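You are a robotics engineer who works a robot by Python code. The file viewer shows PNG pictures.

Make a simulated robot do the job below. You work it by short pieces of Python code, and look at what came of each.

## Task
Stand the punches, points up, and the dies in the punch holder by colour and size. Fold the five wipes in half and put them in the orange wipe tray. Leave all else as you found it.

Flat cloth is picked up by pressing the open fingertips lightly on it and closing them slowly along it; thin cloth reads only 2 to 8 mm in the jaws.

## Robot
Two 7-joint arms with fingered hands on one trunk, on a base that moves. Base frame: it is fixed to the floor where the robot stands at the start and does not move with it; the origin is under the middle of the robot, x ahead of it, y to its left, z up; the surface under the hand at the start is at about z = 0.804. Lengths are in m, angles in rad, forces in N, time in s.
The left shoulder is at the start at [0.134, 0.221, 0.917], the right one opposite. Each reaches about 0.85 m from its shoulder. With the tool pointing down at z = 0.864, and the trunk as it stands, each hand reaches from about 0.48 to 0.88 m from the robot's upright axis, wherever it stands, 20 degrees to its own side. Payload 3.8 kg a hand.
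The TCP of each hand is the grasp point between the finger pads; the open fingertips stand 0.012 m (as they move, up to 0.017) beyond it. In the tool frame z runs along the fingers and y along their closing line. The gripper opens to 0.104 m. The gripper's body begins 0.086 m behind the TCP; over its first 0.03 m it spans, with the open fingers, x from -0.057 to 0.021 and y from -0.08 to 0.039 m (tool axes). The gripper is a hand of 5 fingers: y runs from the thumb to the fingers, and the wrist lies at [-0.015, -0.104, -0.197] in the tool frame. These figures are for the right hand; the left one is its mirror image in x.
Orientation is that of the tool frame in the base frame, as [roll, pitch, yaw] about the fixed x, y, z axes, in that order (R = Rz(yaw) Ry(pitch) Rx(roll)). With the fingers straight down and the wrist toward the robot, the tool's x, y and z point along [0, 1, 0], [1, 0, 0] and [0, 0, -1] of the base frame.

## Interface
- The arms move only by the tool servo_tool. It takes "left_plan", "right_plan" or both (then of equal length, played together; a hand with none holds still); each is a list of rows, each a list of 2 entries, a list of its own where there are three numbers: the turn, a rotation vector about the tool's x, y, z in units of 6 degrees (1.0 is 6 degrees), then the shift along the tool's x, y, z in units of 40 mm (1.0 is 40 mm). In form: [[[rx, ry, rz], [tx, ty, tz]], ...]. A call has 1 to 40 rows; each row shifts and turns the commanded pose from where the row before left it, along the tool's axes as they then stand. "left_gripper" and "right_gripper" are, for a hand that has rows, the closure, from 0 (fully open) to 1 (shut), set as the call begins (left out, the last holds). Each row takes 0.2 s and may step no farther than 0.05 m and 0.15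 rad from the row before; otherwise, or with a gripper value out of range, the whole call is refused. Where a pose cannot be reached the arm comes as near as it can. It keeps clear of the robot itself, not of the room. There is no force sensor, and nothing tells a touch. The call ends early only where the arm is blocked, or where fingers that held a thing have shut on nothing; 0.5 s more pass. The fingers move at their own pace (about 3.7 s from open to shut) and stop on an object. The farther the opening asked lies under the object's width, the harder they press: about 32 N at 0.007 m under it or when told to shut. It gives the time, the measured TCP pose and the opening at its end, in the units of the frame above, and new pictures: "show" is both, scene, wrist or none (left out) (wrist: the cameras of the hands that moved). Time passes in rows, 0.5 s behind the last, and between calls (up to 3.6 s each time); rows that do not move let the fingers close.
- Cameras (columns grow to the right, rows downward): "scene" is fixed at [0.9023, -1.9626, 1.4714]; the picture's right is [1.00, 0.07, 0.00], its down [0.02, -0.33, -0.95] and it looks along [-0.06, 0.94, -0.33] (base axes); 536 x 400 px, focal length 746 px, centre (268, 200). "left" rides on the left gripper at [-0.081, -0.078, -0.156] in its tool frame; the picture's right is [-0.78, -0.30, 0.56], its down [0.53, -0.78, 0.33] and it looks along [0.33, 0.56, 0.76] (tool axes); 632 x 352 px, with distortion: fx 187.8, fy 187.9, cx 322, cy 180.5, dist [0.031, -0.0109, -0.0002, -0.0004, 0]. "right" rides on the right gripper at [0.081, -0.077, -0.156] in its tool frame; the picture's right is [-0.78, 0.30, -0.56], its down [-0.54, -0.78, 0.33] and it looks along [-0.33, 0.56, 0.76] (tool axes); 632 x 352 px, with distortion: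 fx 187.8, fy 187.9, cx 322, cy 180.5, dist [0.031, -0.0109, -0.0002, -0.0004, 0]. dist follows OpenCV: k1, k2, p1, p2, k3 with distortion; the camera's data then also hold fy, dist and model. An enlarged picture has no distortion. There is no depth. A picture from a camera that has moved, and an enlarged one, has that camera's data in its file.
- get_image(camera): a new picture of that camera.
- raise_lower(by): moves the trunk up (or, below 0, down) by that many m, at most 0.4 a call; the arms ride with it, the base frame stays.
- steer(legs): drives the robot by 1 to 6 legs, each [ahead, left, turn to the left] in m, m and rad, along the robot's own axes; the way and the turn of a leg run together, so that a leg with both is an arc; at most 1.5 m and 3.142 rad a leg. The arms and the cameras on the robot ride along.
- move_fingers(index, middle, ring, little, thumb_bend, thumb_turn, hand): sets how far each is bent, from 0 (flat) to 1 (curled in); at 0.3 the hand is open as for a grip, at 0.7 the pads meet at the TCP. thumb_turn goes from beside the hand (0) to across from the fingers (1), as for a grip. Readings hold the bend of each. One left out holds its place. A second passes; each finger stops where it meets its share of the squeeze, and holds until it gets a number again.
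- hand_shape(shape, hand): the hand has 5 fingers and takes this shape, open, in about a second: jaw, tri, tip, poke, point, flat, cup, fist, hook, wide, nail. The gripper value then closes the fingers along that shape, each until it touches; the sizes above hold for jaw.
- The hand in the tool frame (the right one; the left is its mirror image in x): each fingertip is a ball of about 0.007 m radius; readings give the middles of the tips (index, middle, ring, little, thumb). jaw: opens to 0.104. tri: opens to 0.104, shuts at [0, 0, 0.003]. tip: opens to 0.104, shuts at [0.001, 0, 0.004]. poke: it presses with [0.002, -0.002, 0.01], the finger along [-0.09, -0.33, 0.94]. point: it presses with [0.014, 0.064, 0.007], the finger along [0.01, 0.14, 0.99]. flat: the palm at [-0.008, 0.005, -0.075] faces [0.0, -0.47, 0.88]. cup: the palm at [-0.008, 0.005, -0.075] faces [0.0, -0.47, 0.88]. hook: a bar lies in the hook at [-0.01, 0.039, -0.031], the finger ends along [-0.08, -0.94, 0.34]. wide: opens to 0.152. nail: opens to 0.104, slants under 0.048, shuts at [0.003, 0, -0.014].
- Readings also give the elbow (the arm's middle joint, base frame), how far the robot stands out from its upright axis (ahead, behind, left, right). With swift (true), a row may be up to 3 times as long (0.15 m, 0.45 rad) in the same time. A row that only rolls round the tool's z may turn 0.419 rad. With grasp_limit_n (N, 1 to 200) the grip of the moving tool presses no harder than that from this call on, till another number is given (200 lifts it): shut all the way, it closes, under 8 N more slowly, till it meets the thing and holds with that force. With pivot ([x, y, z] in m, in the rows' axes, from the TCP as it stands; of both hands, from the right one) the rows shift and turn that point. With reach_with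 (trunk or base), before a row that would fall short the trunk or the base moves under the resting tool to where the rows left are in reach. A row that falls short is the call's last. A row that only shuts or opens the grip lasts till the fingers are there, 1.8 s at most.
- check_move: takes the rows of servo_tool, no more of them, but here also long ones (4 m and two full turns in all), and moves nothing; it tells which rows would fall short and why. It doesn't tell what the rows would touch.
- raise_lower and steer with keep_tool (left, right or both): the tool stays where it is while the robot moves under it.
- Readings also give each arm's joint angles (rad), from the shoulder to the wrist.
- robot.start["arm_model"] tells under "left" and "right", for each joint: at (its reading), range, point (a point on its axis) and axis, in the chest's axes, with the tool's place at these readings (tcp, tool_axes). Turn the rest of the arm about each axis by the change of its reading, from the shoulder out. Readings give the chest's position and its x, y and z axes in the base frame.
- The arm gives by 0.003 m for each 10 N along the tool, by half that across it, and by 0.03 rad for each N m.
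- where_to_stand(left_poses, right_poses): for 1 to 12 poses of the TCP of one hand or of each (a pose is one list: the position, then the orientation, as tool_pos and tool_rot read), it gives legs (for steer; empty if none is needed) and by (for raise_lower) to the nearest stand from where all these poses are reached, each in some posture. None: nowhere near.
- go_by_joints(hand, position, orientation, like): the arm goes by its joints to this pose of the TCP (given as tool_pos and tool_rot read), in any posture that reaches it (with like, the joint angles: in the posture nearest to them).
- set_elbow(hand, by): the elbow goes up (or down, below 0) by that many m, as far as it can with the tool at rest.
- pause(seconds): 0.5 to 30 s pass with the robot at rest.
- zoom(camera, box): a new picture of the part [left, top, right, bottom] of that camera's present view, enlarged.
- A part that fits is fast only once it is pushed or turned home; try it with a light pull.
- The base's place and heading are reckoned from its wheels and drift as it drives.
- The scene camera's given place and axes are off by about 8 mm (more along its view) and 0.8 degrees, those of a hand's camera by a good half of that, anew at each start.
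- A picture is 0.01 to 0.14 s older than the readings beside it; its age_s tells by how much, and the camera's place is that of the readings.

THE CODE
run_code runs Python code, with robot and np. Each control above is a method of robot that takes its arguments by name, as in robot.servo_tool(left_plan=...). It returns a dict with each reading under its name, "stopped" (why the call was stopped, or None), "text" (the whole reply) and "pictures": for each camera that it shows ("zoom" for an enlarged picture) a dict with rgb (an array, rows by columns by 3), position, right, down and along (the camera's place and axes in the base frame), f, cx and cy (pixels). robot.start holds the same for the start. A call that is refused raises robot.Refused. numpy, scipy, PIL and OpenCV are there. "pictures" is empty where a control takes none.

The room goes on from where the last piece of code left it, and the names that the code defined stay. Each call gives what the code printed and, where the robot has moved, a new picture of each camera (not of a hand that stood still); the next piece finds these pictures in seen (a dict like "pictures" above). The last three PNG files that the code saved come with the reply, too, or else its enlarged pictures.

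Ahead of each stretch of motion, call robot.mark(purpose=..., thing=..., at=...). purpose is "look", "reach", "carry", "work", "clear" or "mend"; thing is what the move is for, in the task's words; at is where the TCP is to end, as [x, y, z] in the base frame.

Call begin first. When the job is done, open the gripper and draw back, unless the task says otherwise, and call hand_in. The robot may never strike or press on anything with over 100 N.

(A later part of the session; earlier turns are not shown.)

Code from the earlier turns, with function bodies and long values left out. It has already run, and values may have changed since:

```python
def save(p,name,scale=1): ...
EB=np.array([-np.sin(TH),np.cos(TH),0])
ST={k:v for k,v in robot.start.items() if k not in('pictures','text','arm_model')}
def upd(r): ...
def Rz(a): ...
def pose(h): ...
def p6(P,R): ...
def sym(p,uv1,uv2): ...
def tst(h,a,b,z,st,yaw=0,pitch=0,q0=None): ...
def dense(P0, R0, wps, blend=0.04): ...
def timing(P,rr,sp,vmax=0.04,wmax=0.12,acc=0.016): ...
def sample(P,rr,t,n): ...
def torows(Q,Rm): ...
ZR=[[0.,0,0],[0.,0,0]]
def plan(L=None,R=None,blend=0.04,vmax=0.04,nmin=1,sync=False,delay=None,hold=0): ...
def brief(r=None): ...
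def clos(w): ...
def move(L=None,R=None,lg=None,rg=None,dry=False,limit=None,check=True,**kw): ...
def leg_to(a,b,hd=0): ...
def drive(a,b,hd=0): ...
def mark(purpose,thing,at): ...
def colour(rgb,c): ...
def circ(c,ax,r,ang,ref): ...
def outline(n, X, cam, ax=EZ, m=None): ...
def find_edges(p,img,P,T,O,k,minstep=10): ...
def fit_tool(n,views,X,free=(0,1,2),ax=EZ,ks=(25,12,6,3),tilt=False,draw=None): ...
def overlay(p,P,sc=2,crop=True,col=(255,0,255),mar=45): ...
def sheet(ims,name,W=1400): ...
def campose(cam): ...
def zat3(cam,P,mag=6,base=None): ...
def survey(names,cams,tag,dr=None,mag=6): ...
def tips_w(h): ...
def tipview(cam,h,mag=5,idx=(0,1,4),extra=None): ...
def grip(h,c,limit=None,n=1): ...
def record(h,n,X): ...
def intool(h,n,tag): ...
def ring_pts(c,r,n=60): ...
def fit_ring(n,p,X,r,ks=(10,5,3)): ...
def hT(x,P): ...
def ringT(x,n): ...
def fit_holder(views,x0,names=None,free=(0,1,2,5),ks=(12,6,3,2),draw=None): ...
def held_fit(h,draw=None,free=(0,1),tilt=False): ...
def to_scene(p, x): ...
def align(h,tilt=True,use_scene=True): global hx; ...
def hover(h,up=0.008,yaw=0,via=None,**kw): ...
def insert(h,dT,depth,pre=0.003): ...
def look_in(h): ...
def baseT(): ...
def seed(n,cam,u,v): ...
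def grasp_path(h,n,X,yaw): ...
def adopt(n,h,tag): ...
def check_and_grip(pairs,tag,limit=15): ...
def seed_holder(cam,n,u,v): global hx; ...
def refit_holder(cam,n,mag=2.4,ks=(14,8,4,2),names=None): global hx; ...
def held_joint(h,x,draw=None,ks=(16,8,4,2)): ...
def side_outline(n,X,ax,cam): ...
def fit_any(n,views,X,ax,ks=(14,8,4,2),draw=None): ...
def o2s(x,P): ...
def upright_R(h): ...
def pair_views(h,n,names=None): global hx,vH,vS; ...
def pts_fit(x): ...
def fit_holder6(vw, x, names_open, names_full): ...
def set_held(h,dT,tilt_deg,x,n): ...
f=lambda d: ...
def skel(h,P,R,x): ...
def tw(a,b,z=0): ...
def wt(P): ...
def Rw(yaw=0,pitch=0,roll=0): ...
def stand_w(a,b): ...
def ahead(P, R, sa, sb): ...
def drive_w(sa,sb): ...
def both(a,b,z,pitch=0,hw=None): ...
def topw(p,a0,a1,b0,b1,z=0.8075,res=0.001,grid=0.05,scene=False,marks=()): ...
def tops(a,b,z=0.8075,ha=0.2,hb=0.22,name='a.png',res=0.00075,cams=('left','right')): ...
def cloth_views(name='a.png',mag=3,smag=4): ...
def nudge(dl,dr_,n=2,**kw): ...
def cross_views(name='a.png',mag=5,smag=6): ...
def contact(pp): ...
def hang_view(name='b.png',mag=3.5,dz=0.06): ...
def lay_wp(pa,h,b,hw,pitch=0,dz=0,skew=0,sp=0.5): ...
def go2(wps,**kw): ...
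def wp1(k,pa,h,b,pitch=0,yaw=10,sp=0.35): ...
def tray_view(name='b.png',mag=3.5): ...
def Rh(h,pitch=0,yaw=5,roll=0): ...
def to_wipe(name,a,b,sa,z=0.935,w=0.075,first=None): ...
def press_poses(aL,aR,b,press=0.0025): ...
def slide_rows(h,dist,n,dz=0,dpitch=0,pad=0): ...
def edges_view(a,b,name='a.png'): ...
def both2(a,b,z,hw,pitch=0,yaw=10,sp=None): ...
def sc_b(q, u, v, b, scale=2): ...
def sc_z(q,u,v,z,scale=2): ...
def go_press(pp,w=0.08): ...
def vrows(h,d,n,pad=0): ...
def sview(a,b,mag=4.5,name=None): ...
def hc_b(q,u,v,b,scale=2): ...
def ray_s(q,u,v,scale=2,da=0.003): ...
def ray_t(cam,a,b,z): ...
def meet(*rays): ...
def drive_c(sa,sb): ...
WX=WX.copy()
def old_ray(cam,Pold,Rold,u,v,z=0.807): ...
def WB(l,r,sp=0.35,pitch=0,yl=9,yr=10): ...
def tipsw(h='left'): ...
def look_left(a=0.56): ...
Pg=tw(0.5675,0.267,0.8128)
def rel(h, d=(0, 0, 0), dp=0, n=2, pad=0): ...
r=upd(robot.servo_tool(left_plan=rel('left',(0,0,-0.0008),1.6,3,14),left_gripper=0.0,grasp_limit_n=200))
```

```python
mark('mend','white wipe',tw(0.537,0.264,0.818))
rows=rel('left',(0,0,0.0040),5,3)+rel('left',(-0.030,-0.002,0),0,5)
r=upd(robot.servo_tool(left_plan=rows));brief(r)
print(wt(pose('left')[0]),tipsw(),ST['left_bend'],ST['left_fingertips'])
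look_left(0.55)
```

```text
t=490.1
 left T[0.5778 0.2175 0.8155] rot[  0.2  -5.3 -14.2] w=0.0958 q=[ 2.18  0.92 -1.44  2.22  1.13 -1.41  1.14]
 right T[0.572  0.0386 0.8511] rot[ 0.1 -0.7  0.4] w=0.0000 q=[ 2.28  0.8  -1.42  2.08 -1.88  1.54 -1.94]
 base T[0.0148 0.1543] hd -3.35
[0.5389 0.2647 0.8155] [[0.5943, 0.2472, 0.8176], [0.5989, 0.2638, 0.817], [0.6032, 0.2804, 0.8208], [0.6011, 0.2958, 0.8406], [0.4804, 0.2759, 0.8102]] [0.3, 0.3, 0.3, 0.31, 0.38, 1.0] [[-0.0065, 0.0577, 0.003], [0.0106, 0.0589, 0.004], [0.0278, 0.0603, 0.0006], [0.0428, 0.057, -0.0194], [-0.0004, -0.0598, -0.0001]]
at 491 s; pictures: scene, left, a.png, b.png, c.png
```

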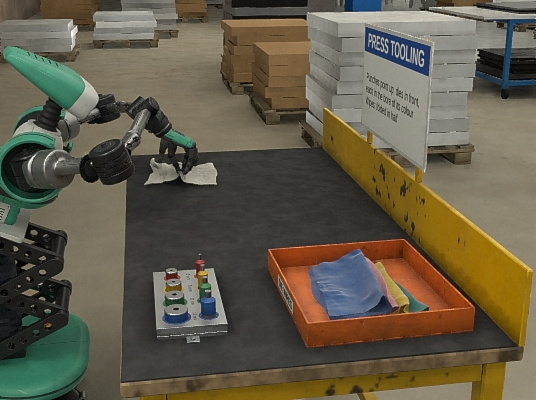

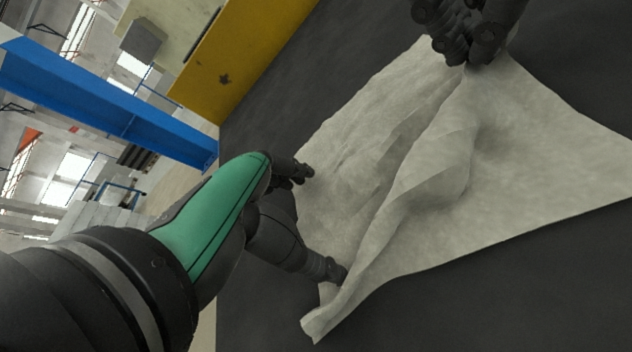

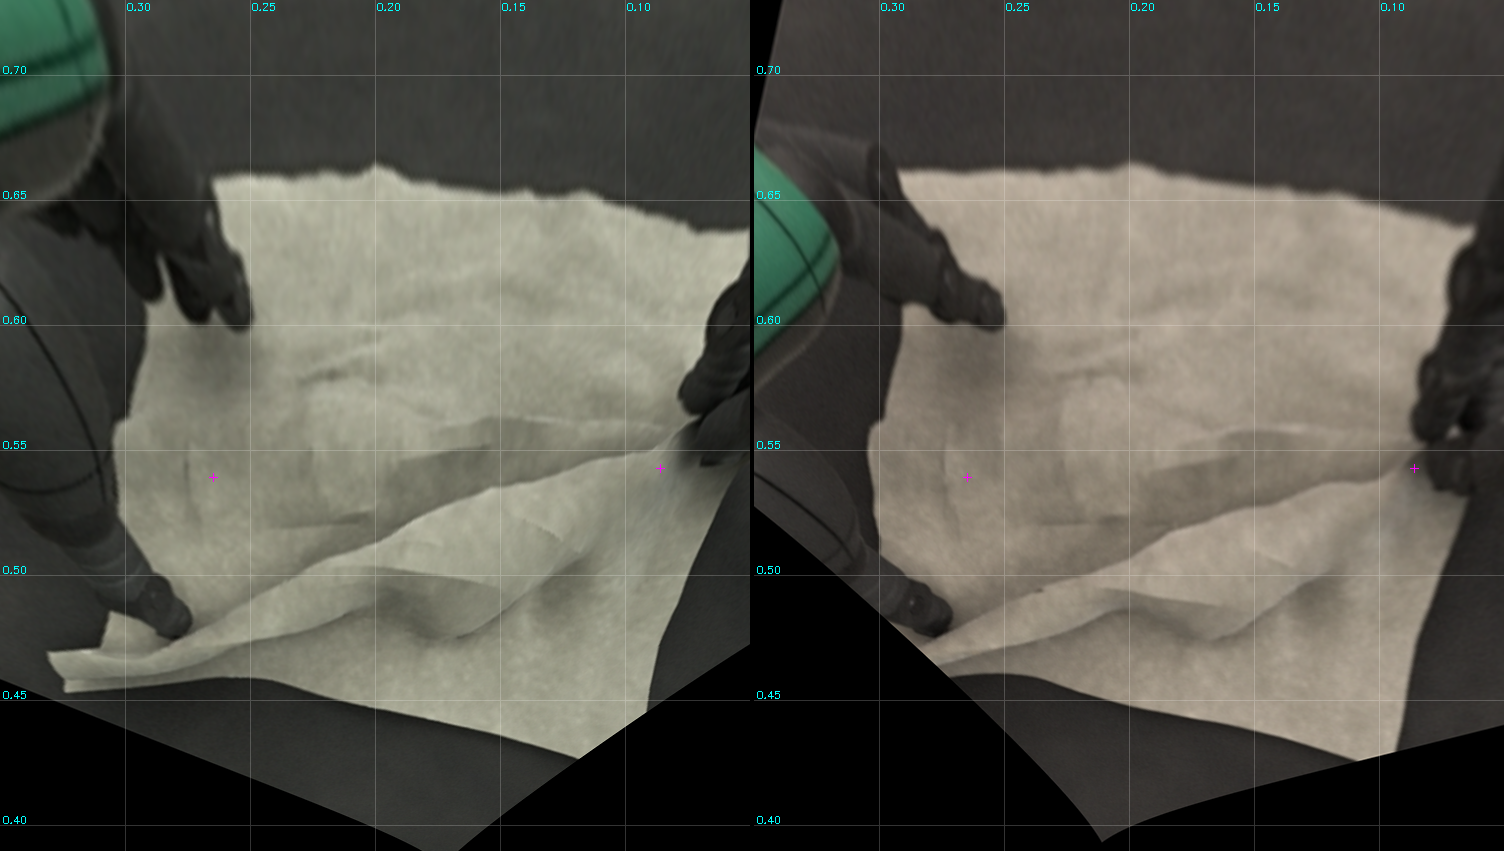

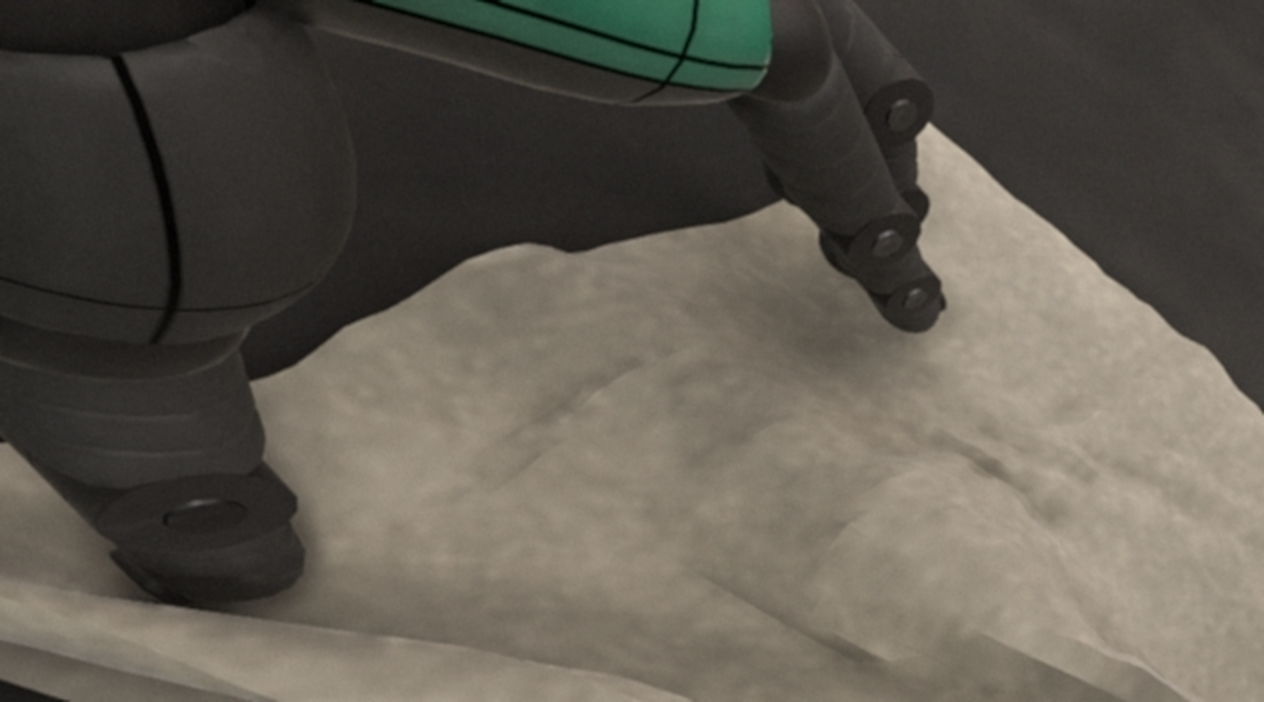

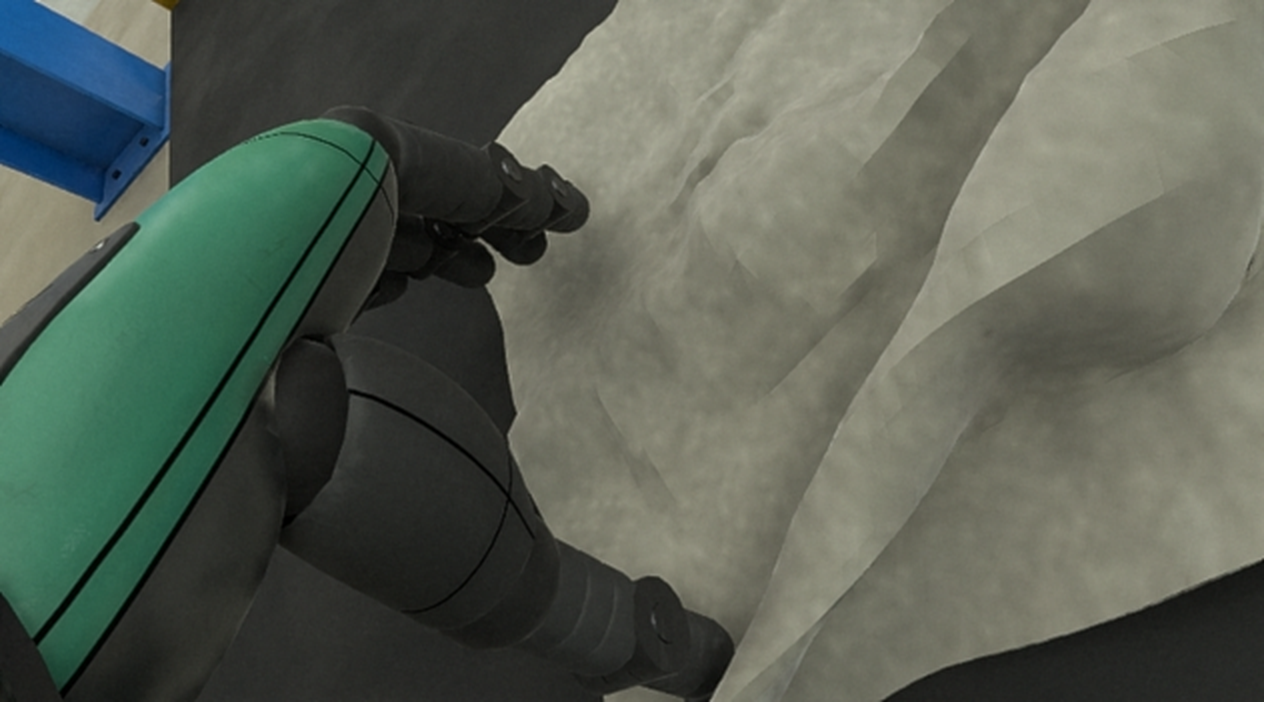

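```python
Rl=Rh('left',-0.5,11)
Pg=tw(0.503,0.275,0.8128)
mark('reach','white wipe',Pg)
r=upd(robot.servo_tool(left_plan=rel('left',(0.003,0.002,0.027),-3,4),grasp_limit_n=20));brief(r)
r=upd(robot.move_fingers(thumb_bend=0.68,index=0.3,middle=0.3,ring=0.3,little=0.3,hand='left'))
print(tipsw(),ST['left_bend'])
r=move(L=[(tw(0.520,0.271,0.843),Rl,0.06),(tw(0.503,0.275,0.836),Rl,0.1)],blend=0.005)
print(wt(pose('left')[0]),tipsw(),ST['left_bend'],ST['left_fingertips'])
look_left(0.53)
```

```text
t=492.0
 left T[0.5795 0.2187 0.8408] rot[  0.2  -2.8 -14.1] w=0.0986 q=[ 2.25  0.9  -1.42  2.15  1.25 -1.44  1.09]
 right T[0.5721 0.0385 0.8518] rot[ 0.1 -0.8  0.3] w=0.0000 q=[ 2.29  0.8  -1.42  2.08 -1.87  1.54 -1.94]
 base T[0.0148 0.1543] hd -3.35
[[0.596, 0.2485, 0.8401], [0.6005, 0.2651, 0.8394], [0.605, 0.2817, 0.843], [0.6037, 0.2971, 0.8629], [0.5283, 0.2621, 0.8361]] [0.3, 0.3, 0.3, 0.31, 0.69, 0.98]
14 rows t=496.2
 left T[0.5431 0.2295 0.836 ] rot[ -0.1   0.4 -14.1] w=0.0551 q=[ 2.25  0.96 -1.38  2.25  1.32 -1.49  1.12]
 right T[0.5722 0.0385 0.8513] rot[ 0.1 -0.7  0.3] w=0.0000 q=[ 2.29  0.8  -1.42  2.08 -1.87  1.54 -1.94]
 base T[0.0148 0.1543] hd -3.35
[0.5036 0.2749 0.836 ] [[0.559, 0.2576, 0.8326], [0.5634, 0.2741, 0.8316], [0.5681, 0.2907, 0.8349], [0.5678, 0.3061, 0.8549], [0.4911, 0.271, 0.8324]] [0.3, 0.3, 0.3, 0.31, 0.69, 0.98] [[-0.0065, 0.0577, 0.003], [0.0106, 0.0589, 0.004], [0.0278, 0.0603, 0.0006], [0.0428, 0.057, -0.0194], [-0.0062, -0.0115, 0.0037]]
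at 496 s; pictures: scene, left, a.png, b.png, c.png
```

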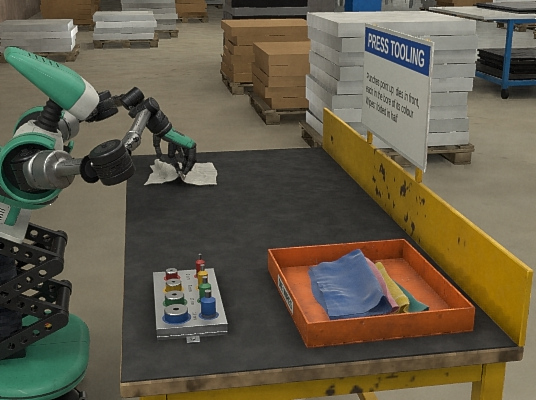

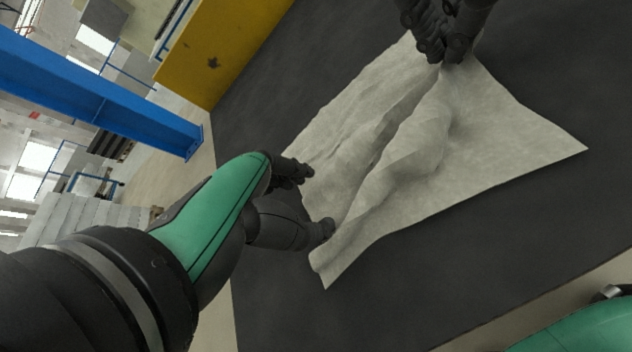

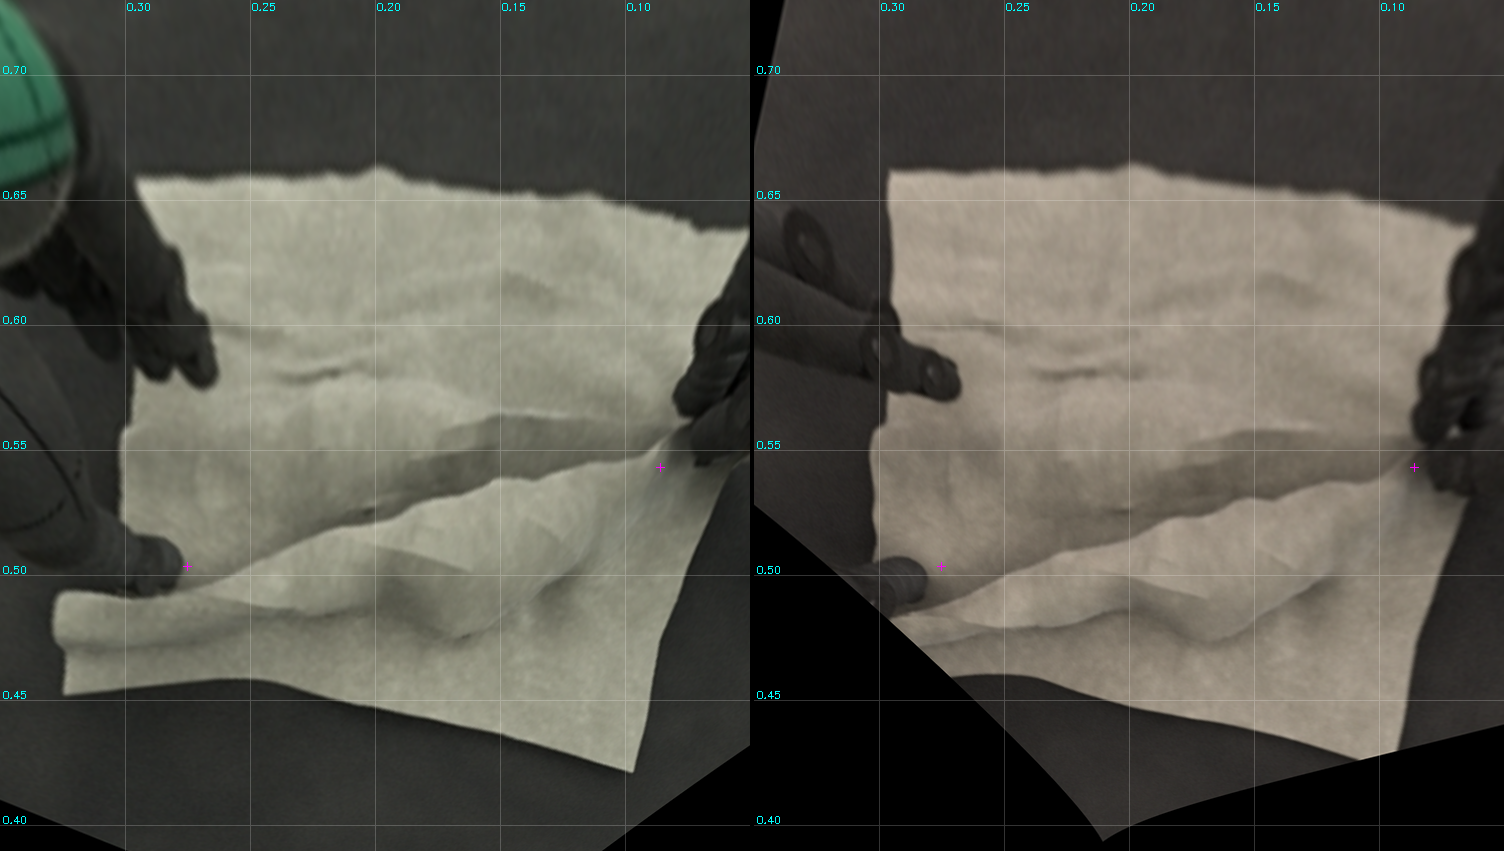

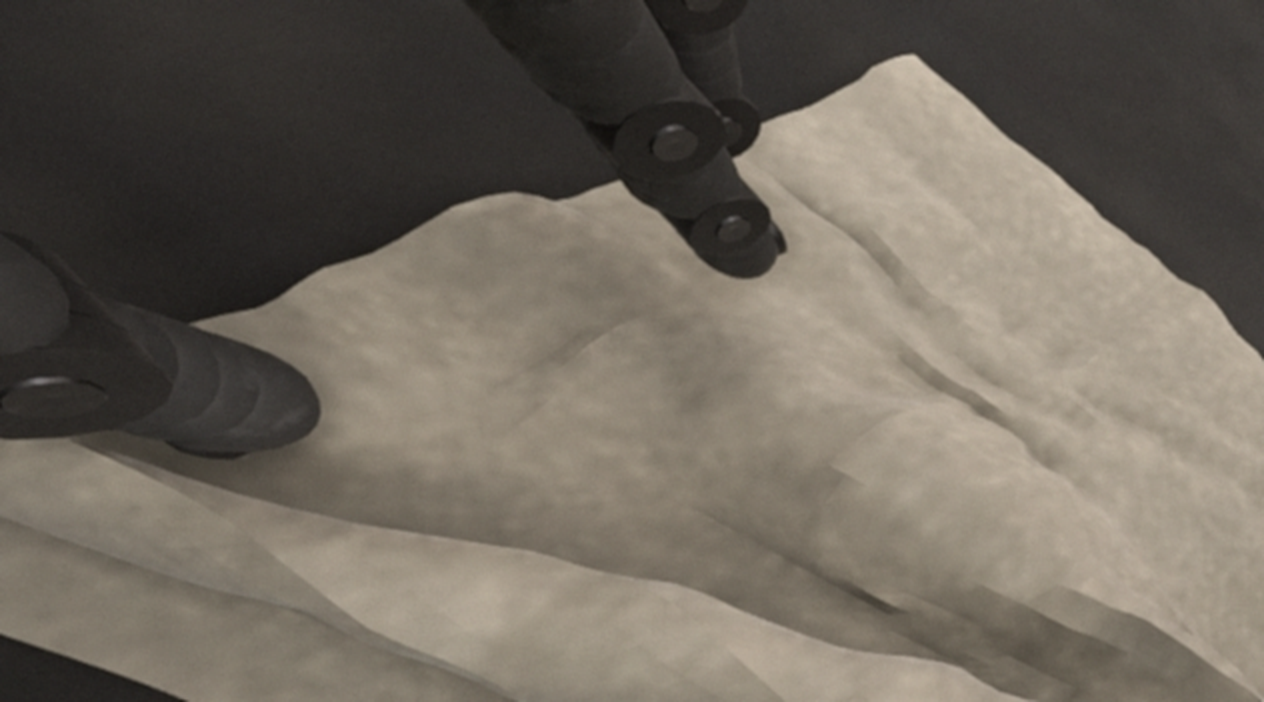

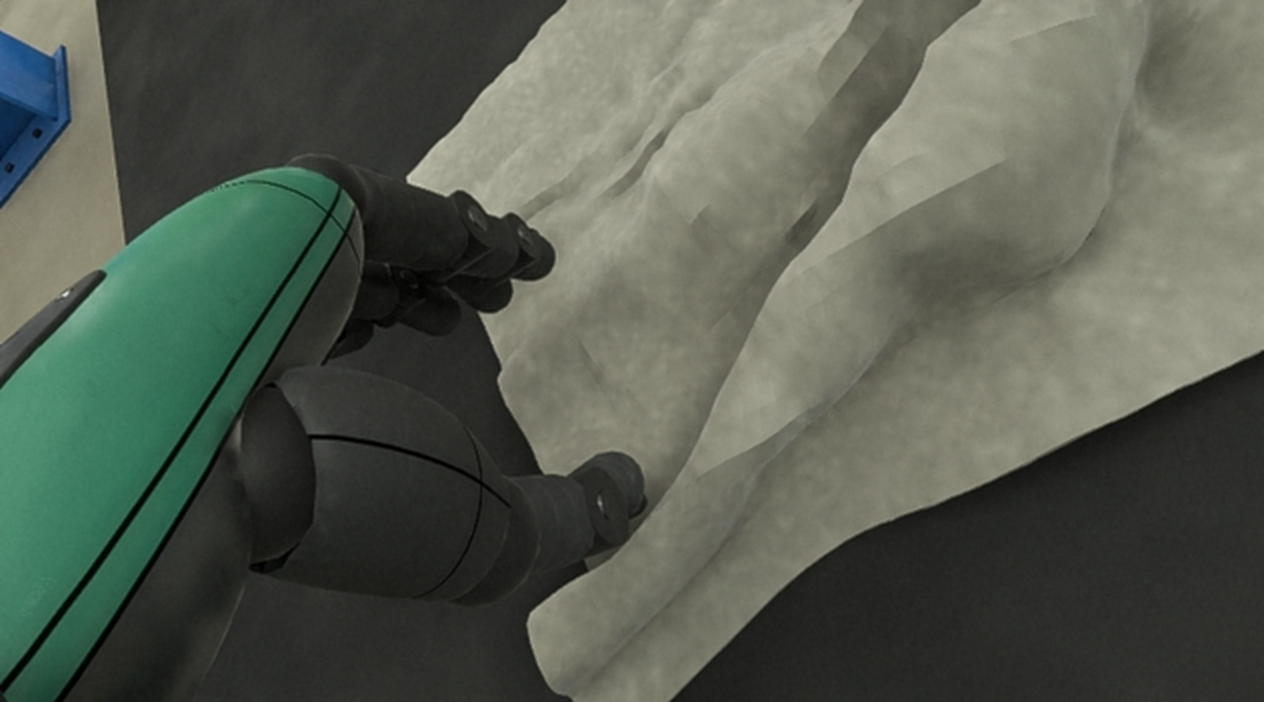

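```python
Pg=tw(0.504,0.277,0.8128)
r=move(L=[(Pg,Rl,0.12)],hold=1)
print('off aim',((wt(pose('left')[0])-wt(Pg))*1000).round(1),tipsw(),ST['left_bend'])
r=upd(robot.move_fingers(index=0.72,middle=0.72,ring=0.7,little=0.7,thumb_turn=1.0,hand='left'));brief(r)
print('off aim',((wt(pose('left')[0])-wt(Pg))*1000).round(1),tipsw(),ST['left_bend'],ST['left_fingertips'])
r=upd(robot.pause(seconds=1.0))
print('off aim',((wt(pose('left')[0])-wt(Pg))*1000).round(1),tipsw(),ST['left_bend'],ST['left_fingertips'])
look_left(0.52)
```

```text
7 rows t=497.8
 left T[0.5432 0.2313 0.815 ] rot[ -0.    0.6 -14.1] w=0.0547 q=[ 2.2   0.97 -1.4   2.27  1.27 -1.46  1.13]
 right T[0.5717 0.0385 0.8515] rot[ 0.1 -0.8  0.3] w=0.0000 q=[ 2.29  0.8  -1.42  2.08 -1.87  1.54 -1.94]
 base T[0.0148 0.1543] hd -3.35
off aim [-0.4 -0.3  2.2] [[0.559, 0.2593, 0.8114], [0.5634, 0.2759, 0.8104], [0.5681, 0.2925, 0.8137], [0.5679, 0.3078, 0.8337], [0.4911, 0.2728, 0.8114]] [0.3, 0.3, 0.3, 0.31, 0.69, 0.98]
t=499.0
 left T[0.5456 0.2305 0.8165] rot[ -0.2  -0.2 -14.1] w=0.0295 q=[ 2.2   0.98 -1.4   2.27  1.26 -1.46  1.13]
 right T[0.5722 0.0381 0.851 ] rot[ 0.1 -0.7  0.3] w=0.0000 q=[ 2.29  0.8  -1.42  2.08 -1.87  1.54 -1.94]
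 base T[0.0148 0.1543] hd -3.35
off aim [ 2.  -1.   3.7] [[0.5378, 0.2617, 0.809], [0.5449, 0.2804, 0.8104], [0.5334, 0.3018, 0.8144], [0.534, 0.3186, 0.8261], [0.4959, 0.2773, 0.8139]] [0.46, 0.46, 0.58, 0.6, 0.68, 1.0] [[-0.008, 0.0339, 0.0076], [0.0117, 0.0373, 0.0062], [0.0305, 0.022, 0.0021], [0.0471, 0.0194, -0.0097], [-0.0006, -0.0102, 0.0026]]
off aim [ 1.2 -0.9  3.8] [[0.5228, 0.2655, 0.8084], [0.5165, 0.2855, 0.8138], [0.5185, 0.3025, 0.8149], [0.5221, 0.3167, 0.828], [0.4951, 0.2775, 0.814]] [0.55, 0.7, 0.69, 0.7, 0.68, 1.0] [[-0.0071, 0.0193, 0.0082], [0.0113, 0.0093, 0.0027], [0.0284, 0.008, 0.0015], [0.043, 0.0088, -0.0116], [-0.0006, -0.0102, 0.0026]]
at 501 s; pictures: scene, left, a.png, b.png, c.png
```

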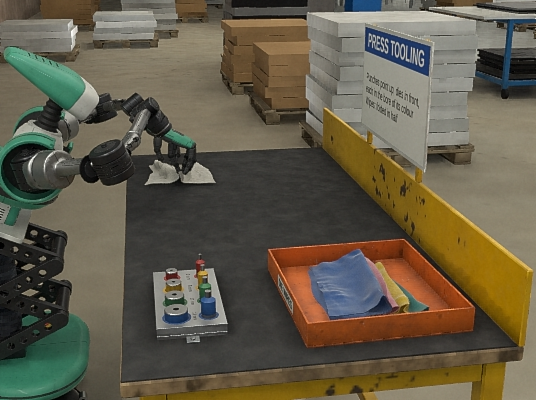

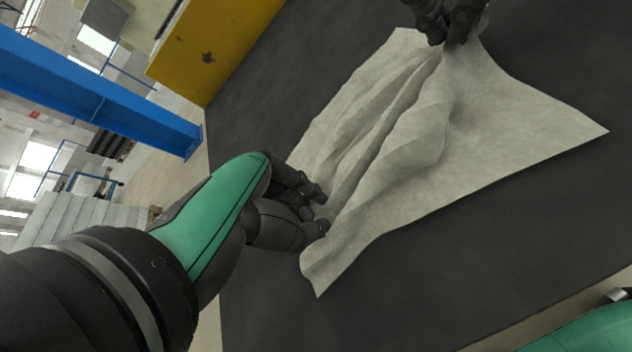

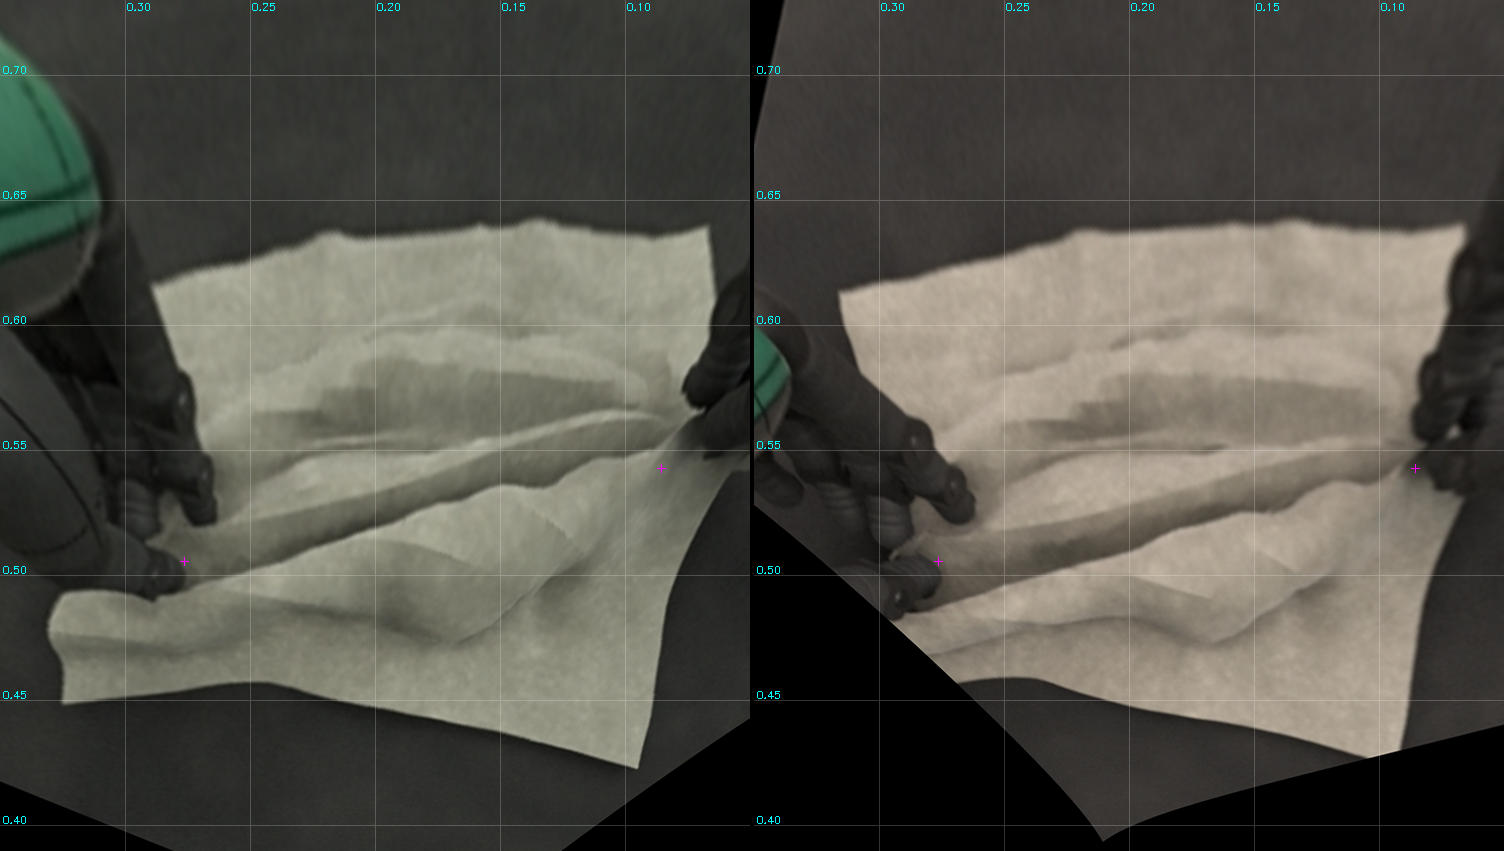

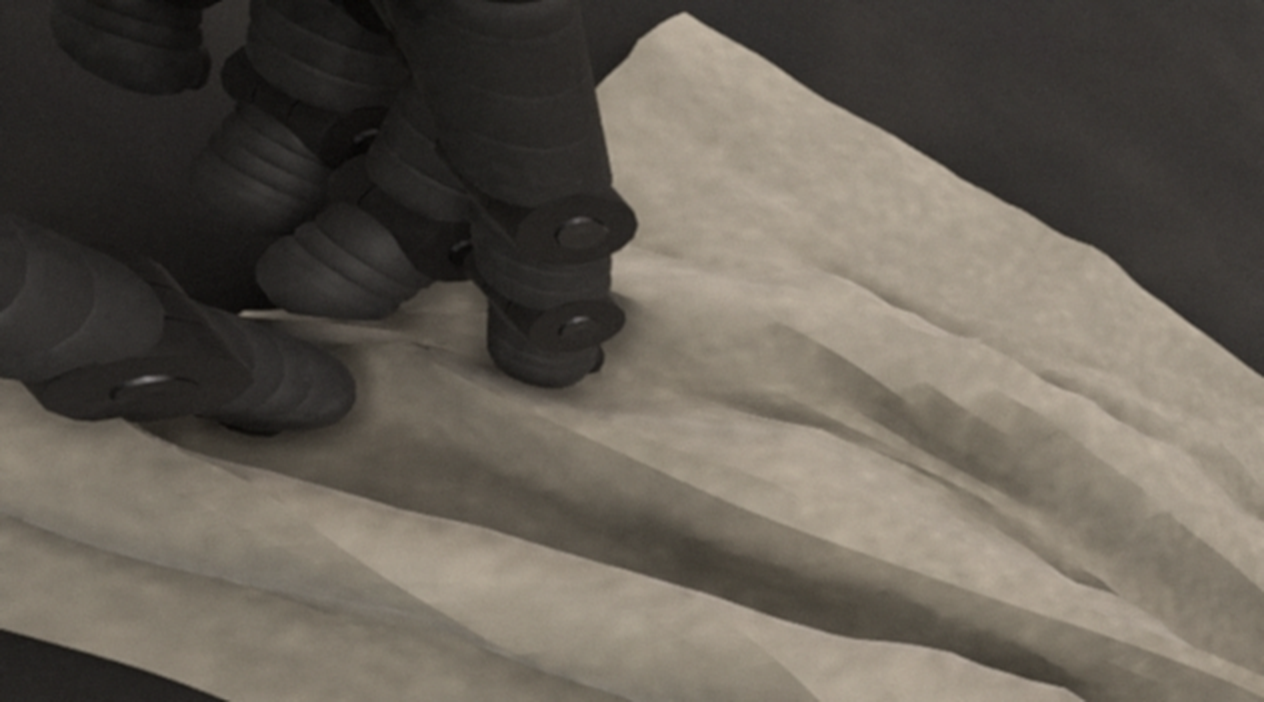

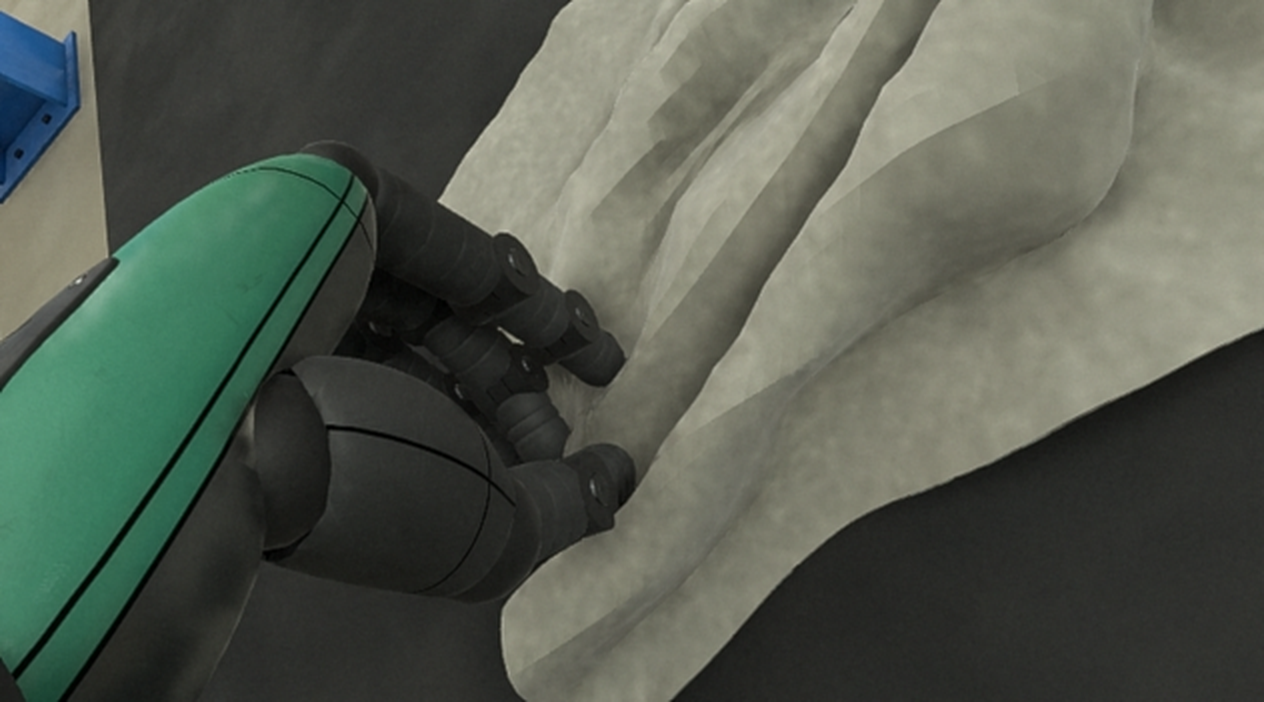

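```python
PR,RR=pose('right');BR=wt(PR)
Rr=Rh('right',0.8,9)
pl,_=plan(None,[(tw(BR[0]-0.036,BR[1]+0.002,0.848),Rr,0.1)],nmin=10)
rr=pl['right_plan'];print(len(rr))
ll=rel('left',(-0.013,-0.004,0.0022),-2.5,10)
n=max(len(rr),14);rr=rr+[ZR]*(n-len(rr));ll=ll+[ZR]*(n-len(ll))
c=robot.check_move(left_plan=ll,right_plan=rr);print(c['text'])
if 'every row is in reach' in c['text']:
    mark('mend','white wipe',tw(0.492,0.272,0.815))
    r=upd(robot.servo_tool(left_plan=ll,right_plan=rr,left_gripper=clos(0.086)));brief(r)
    print(wt(pose('left')[0]),tipsw(),ST['left_bend'],ST['left_fingertips'])
    print(wt(pose('right')[0]),ST['right_fingertips'])
    tops(0.52,0.2,z=0.8075,ha=0.17,hb=0.15,res=0.0004,name='a.png')
    qb=zat3('right',tw(0.50,0.27,0.81),2.0);save(qb,'b.png',2)
    q3=zat3('scene',o2s(WX,tw(0.51,0.2,0.82))[0],6);save(q3,'c.png',2)
```

```text
10
every row is in reach
left fingertips at the last pose, as now bent (base frame): [[0.481, 0.339, 0.807], [0.467, 0.358, 0.814], [0.47, 0.375, 0.813], [0.472, 0.39, 0.826], [0.451, 0.346, 0.813]]
right fingertips at the last pose, as now bent (base frame): [[0.508, 0.173, 0.844], [0.515, 0.158, 0.843], [0.521, 0.141, 0.847], [0.527, 0.126, 0.86], [0.497, 0.163, 0.845]]
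t=503.8
 left T[0.531  0.2285 0.8164] rot[ -0.4   2.7 -14. ] w=0.0544 q=[ 2.23  0.97 -1.41  2.28  1.32 -1.48  1.15]
 right T[0.536  0.0424 0.848 ] rot[ 0.  -0.9  5.7] w=0.0000 q=[ 2.28  0.86 -1.39  2.21 -1.84  1.52 -1.96]
 base T[0.0148 0.1543] hd -3.35
[0.4916 0.2733 0.8164] [[0.5213, 0.2617, 0.8107], [0.5334, 0.2763, 0.8109], [0.5263, 0.295, 0.8135], [0.5313, 0.3098, 0.8267], [0.459, 0.2793, 0.8152]] [0.51, 0.44, 0.52, 0.53, 0.51, 1.0] [[-0.0057, 0.0316, 0.0043], [0.0109, 0.0407, 0.0035], [0.0279, 0.0301, 0.0012], [0.0432, 0.0316, -0.0123], [-0.0002, -0.033, 0.0027]]
[0.5065 0.0877 0.848 ] [[0.0067, -0.0003, 0.0028], [-0.0089, -0.0005, 0.004], [-0.0271, 0.0002, 0.0], [-0.0431, 0.0013, -0.0122], [0.002, -0.0152, 0.0021]]
at 504 s; pictures: scene, right, left, a.png, b.png, c.png
```

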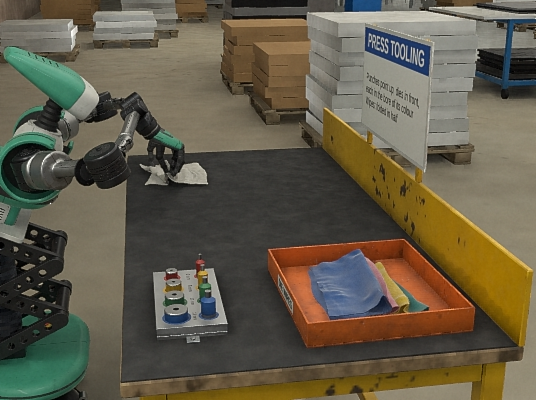

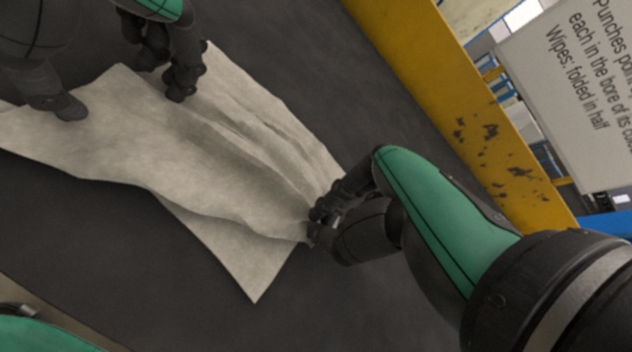

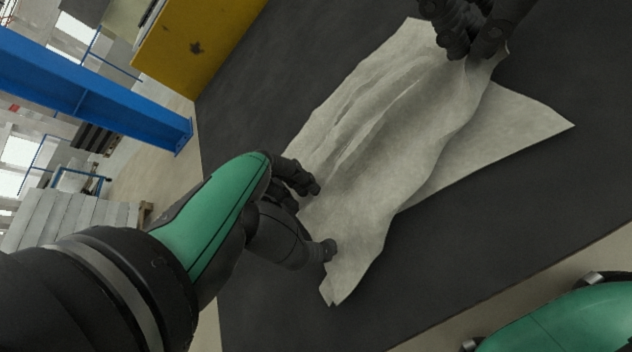

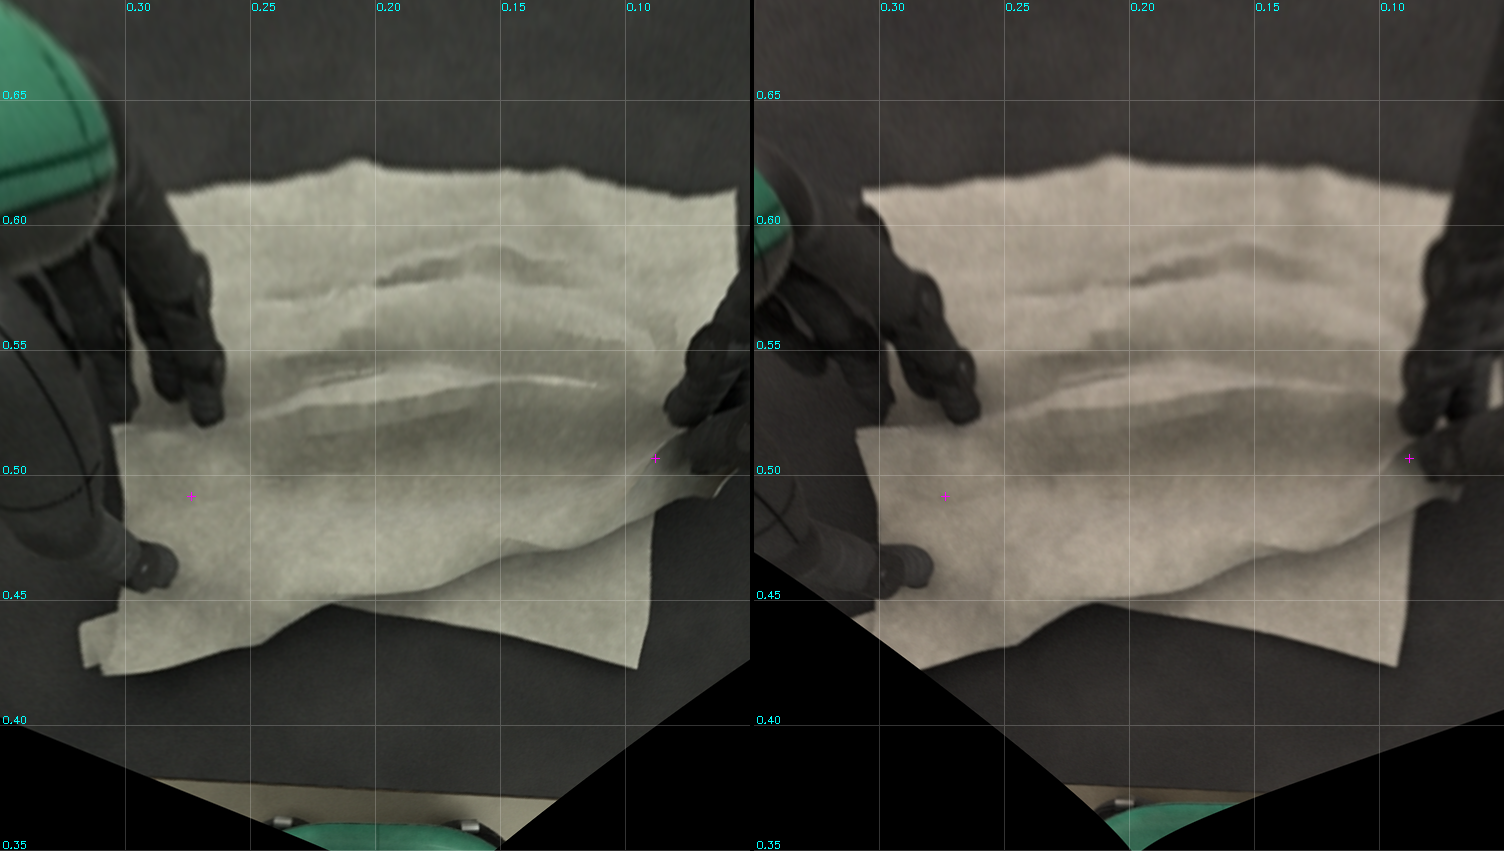

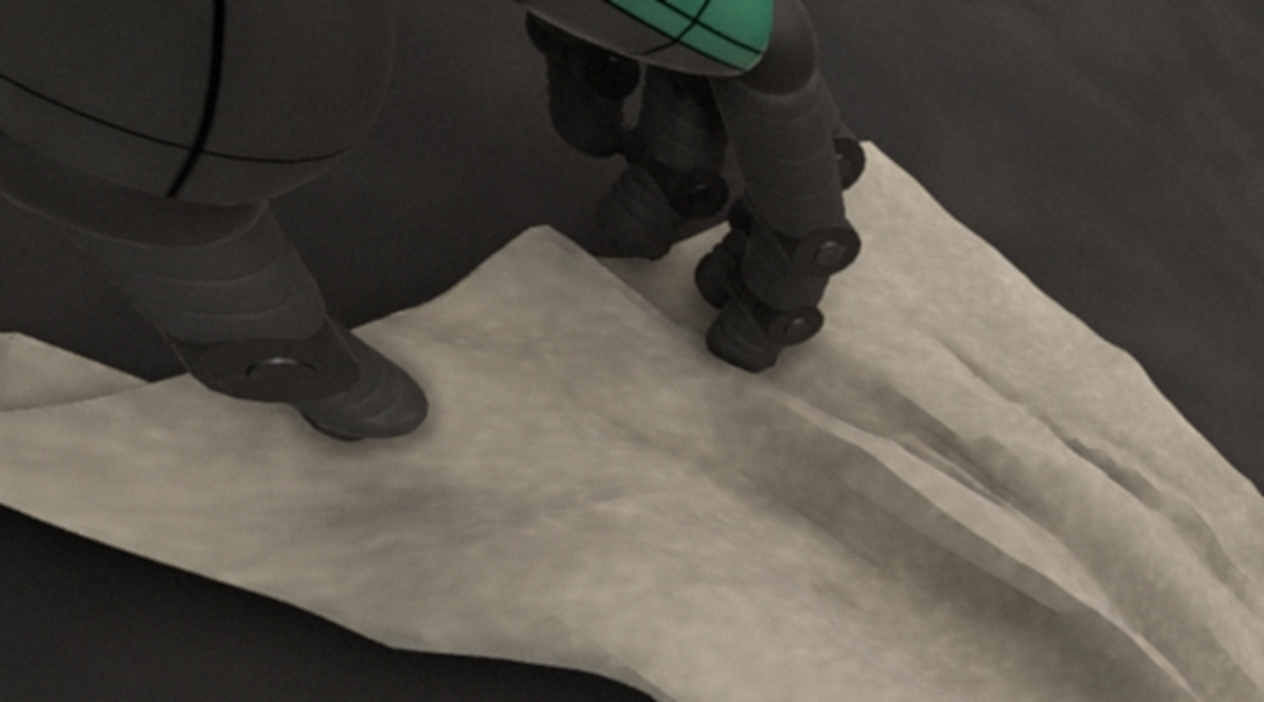

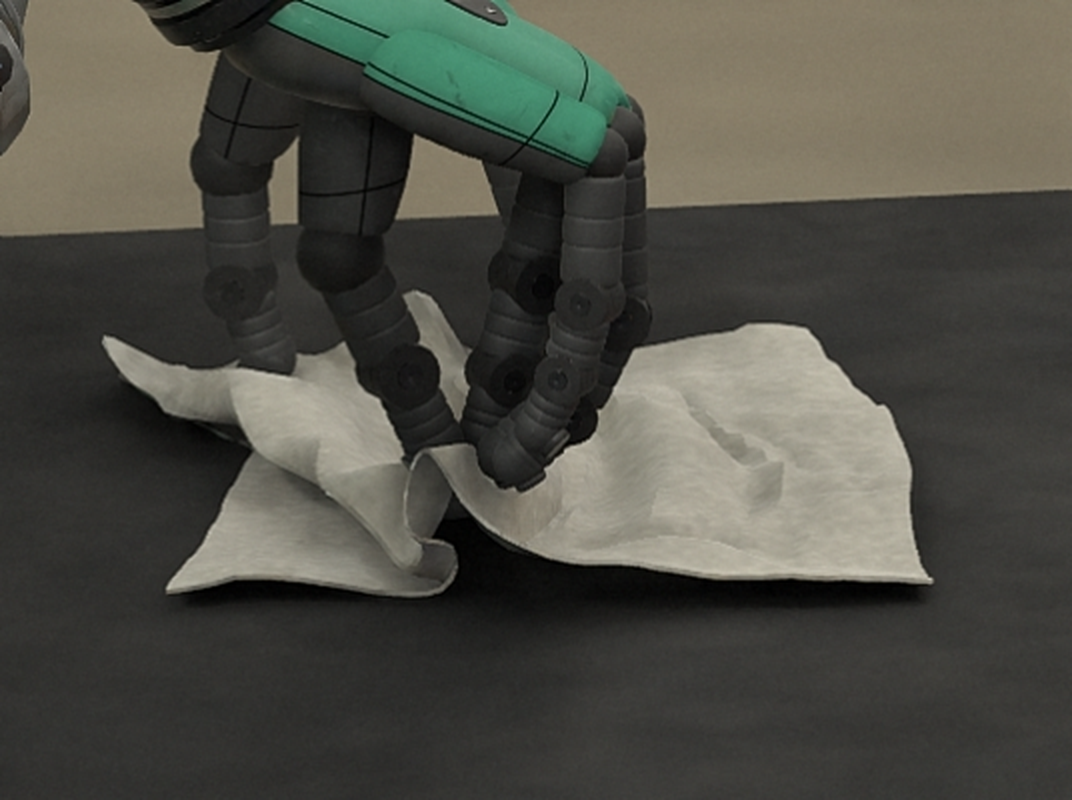

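```python
r=upd(robot.pause(seconds=0.5));brief(r)
print(wt(pose('left')[0]),tipsw(),ST['left_bend'],ST['left_fingertips'])
tops(0.52,0.2,z=0.8075,ha=0.17,hb=0.15,res=0.0004,name='a.png')
qb=zat3('right',tw(0.49,0.27,0.81),2.0);save(qb,'b.png',2)
qa=zat3('left',tw(0.49,0.27,0.81),2.0);save(qa,'c.png',2)
```

```text
t=504.3
 left T[0.531  0.2285 0.8164] rot[ -0.4   2.7 -14. ] w=0.0547 q=[ 2.23  0.97 -1.41  2.28  1.32 -1.48  1.15]
 right T[0.5361 0.0424 0.848 ] rot[ 0.  -0.9  5.7] w=0.0000 q=[ 2.28  0.86 -1.39  2.21 -1.84  1.52 -1.96]
 base T[0.0148 0.1543] hd -3.35
[0.4916 0.2733 0.8164] [[0.5213, 0.2617, 0.8107], [0.5334, 0.2763, 0.8109], [0.5263, 0.295, 0.8135], [0.5313, 0.3098, 0.8267], [0.459, 0.2793, 0.8152]] [0.51, 0.44, 0.53, 0.53, 0.51, 1.0] [[-0.0057, 0.0316, 0.0043], [0.0109, 0.0407, 0.0035], [0.0279, 0.0301, 0.0012], [0.0432, 0.0316, -0.0123], [-0.0002, -0.033, 0.0027]]
at 504 s; pictures: scene, a.png, b.png, c.png
```

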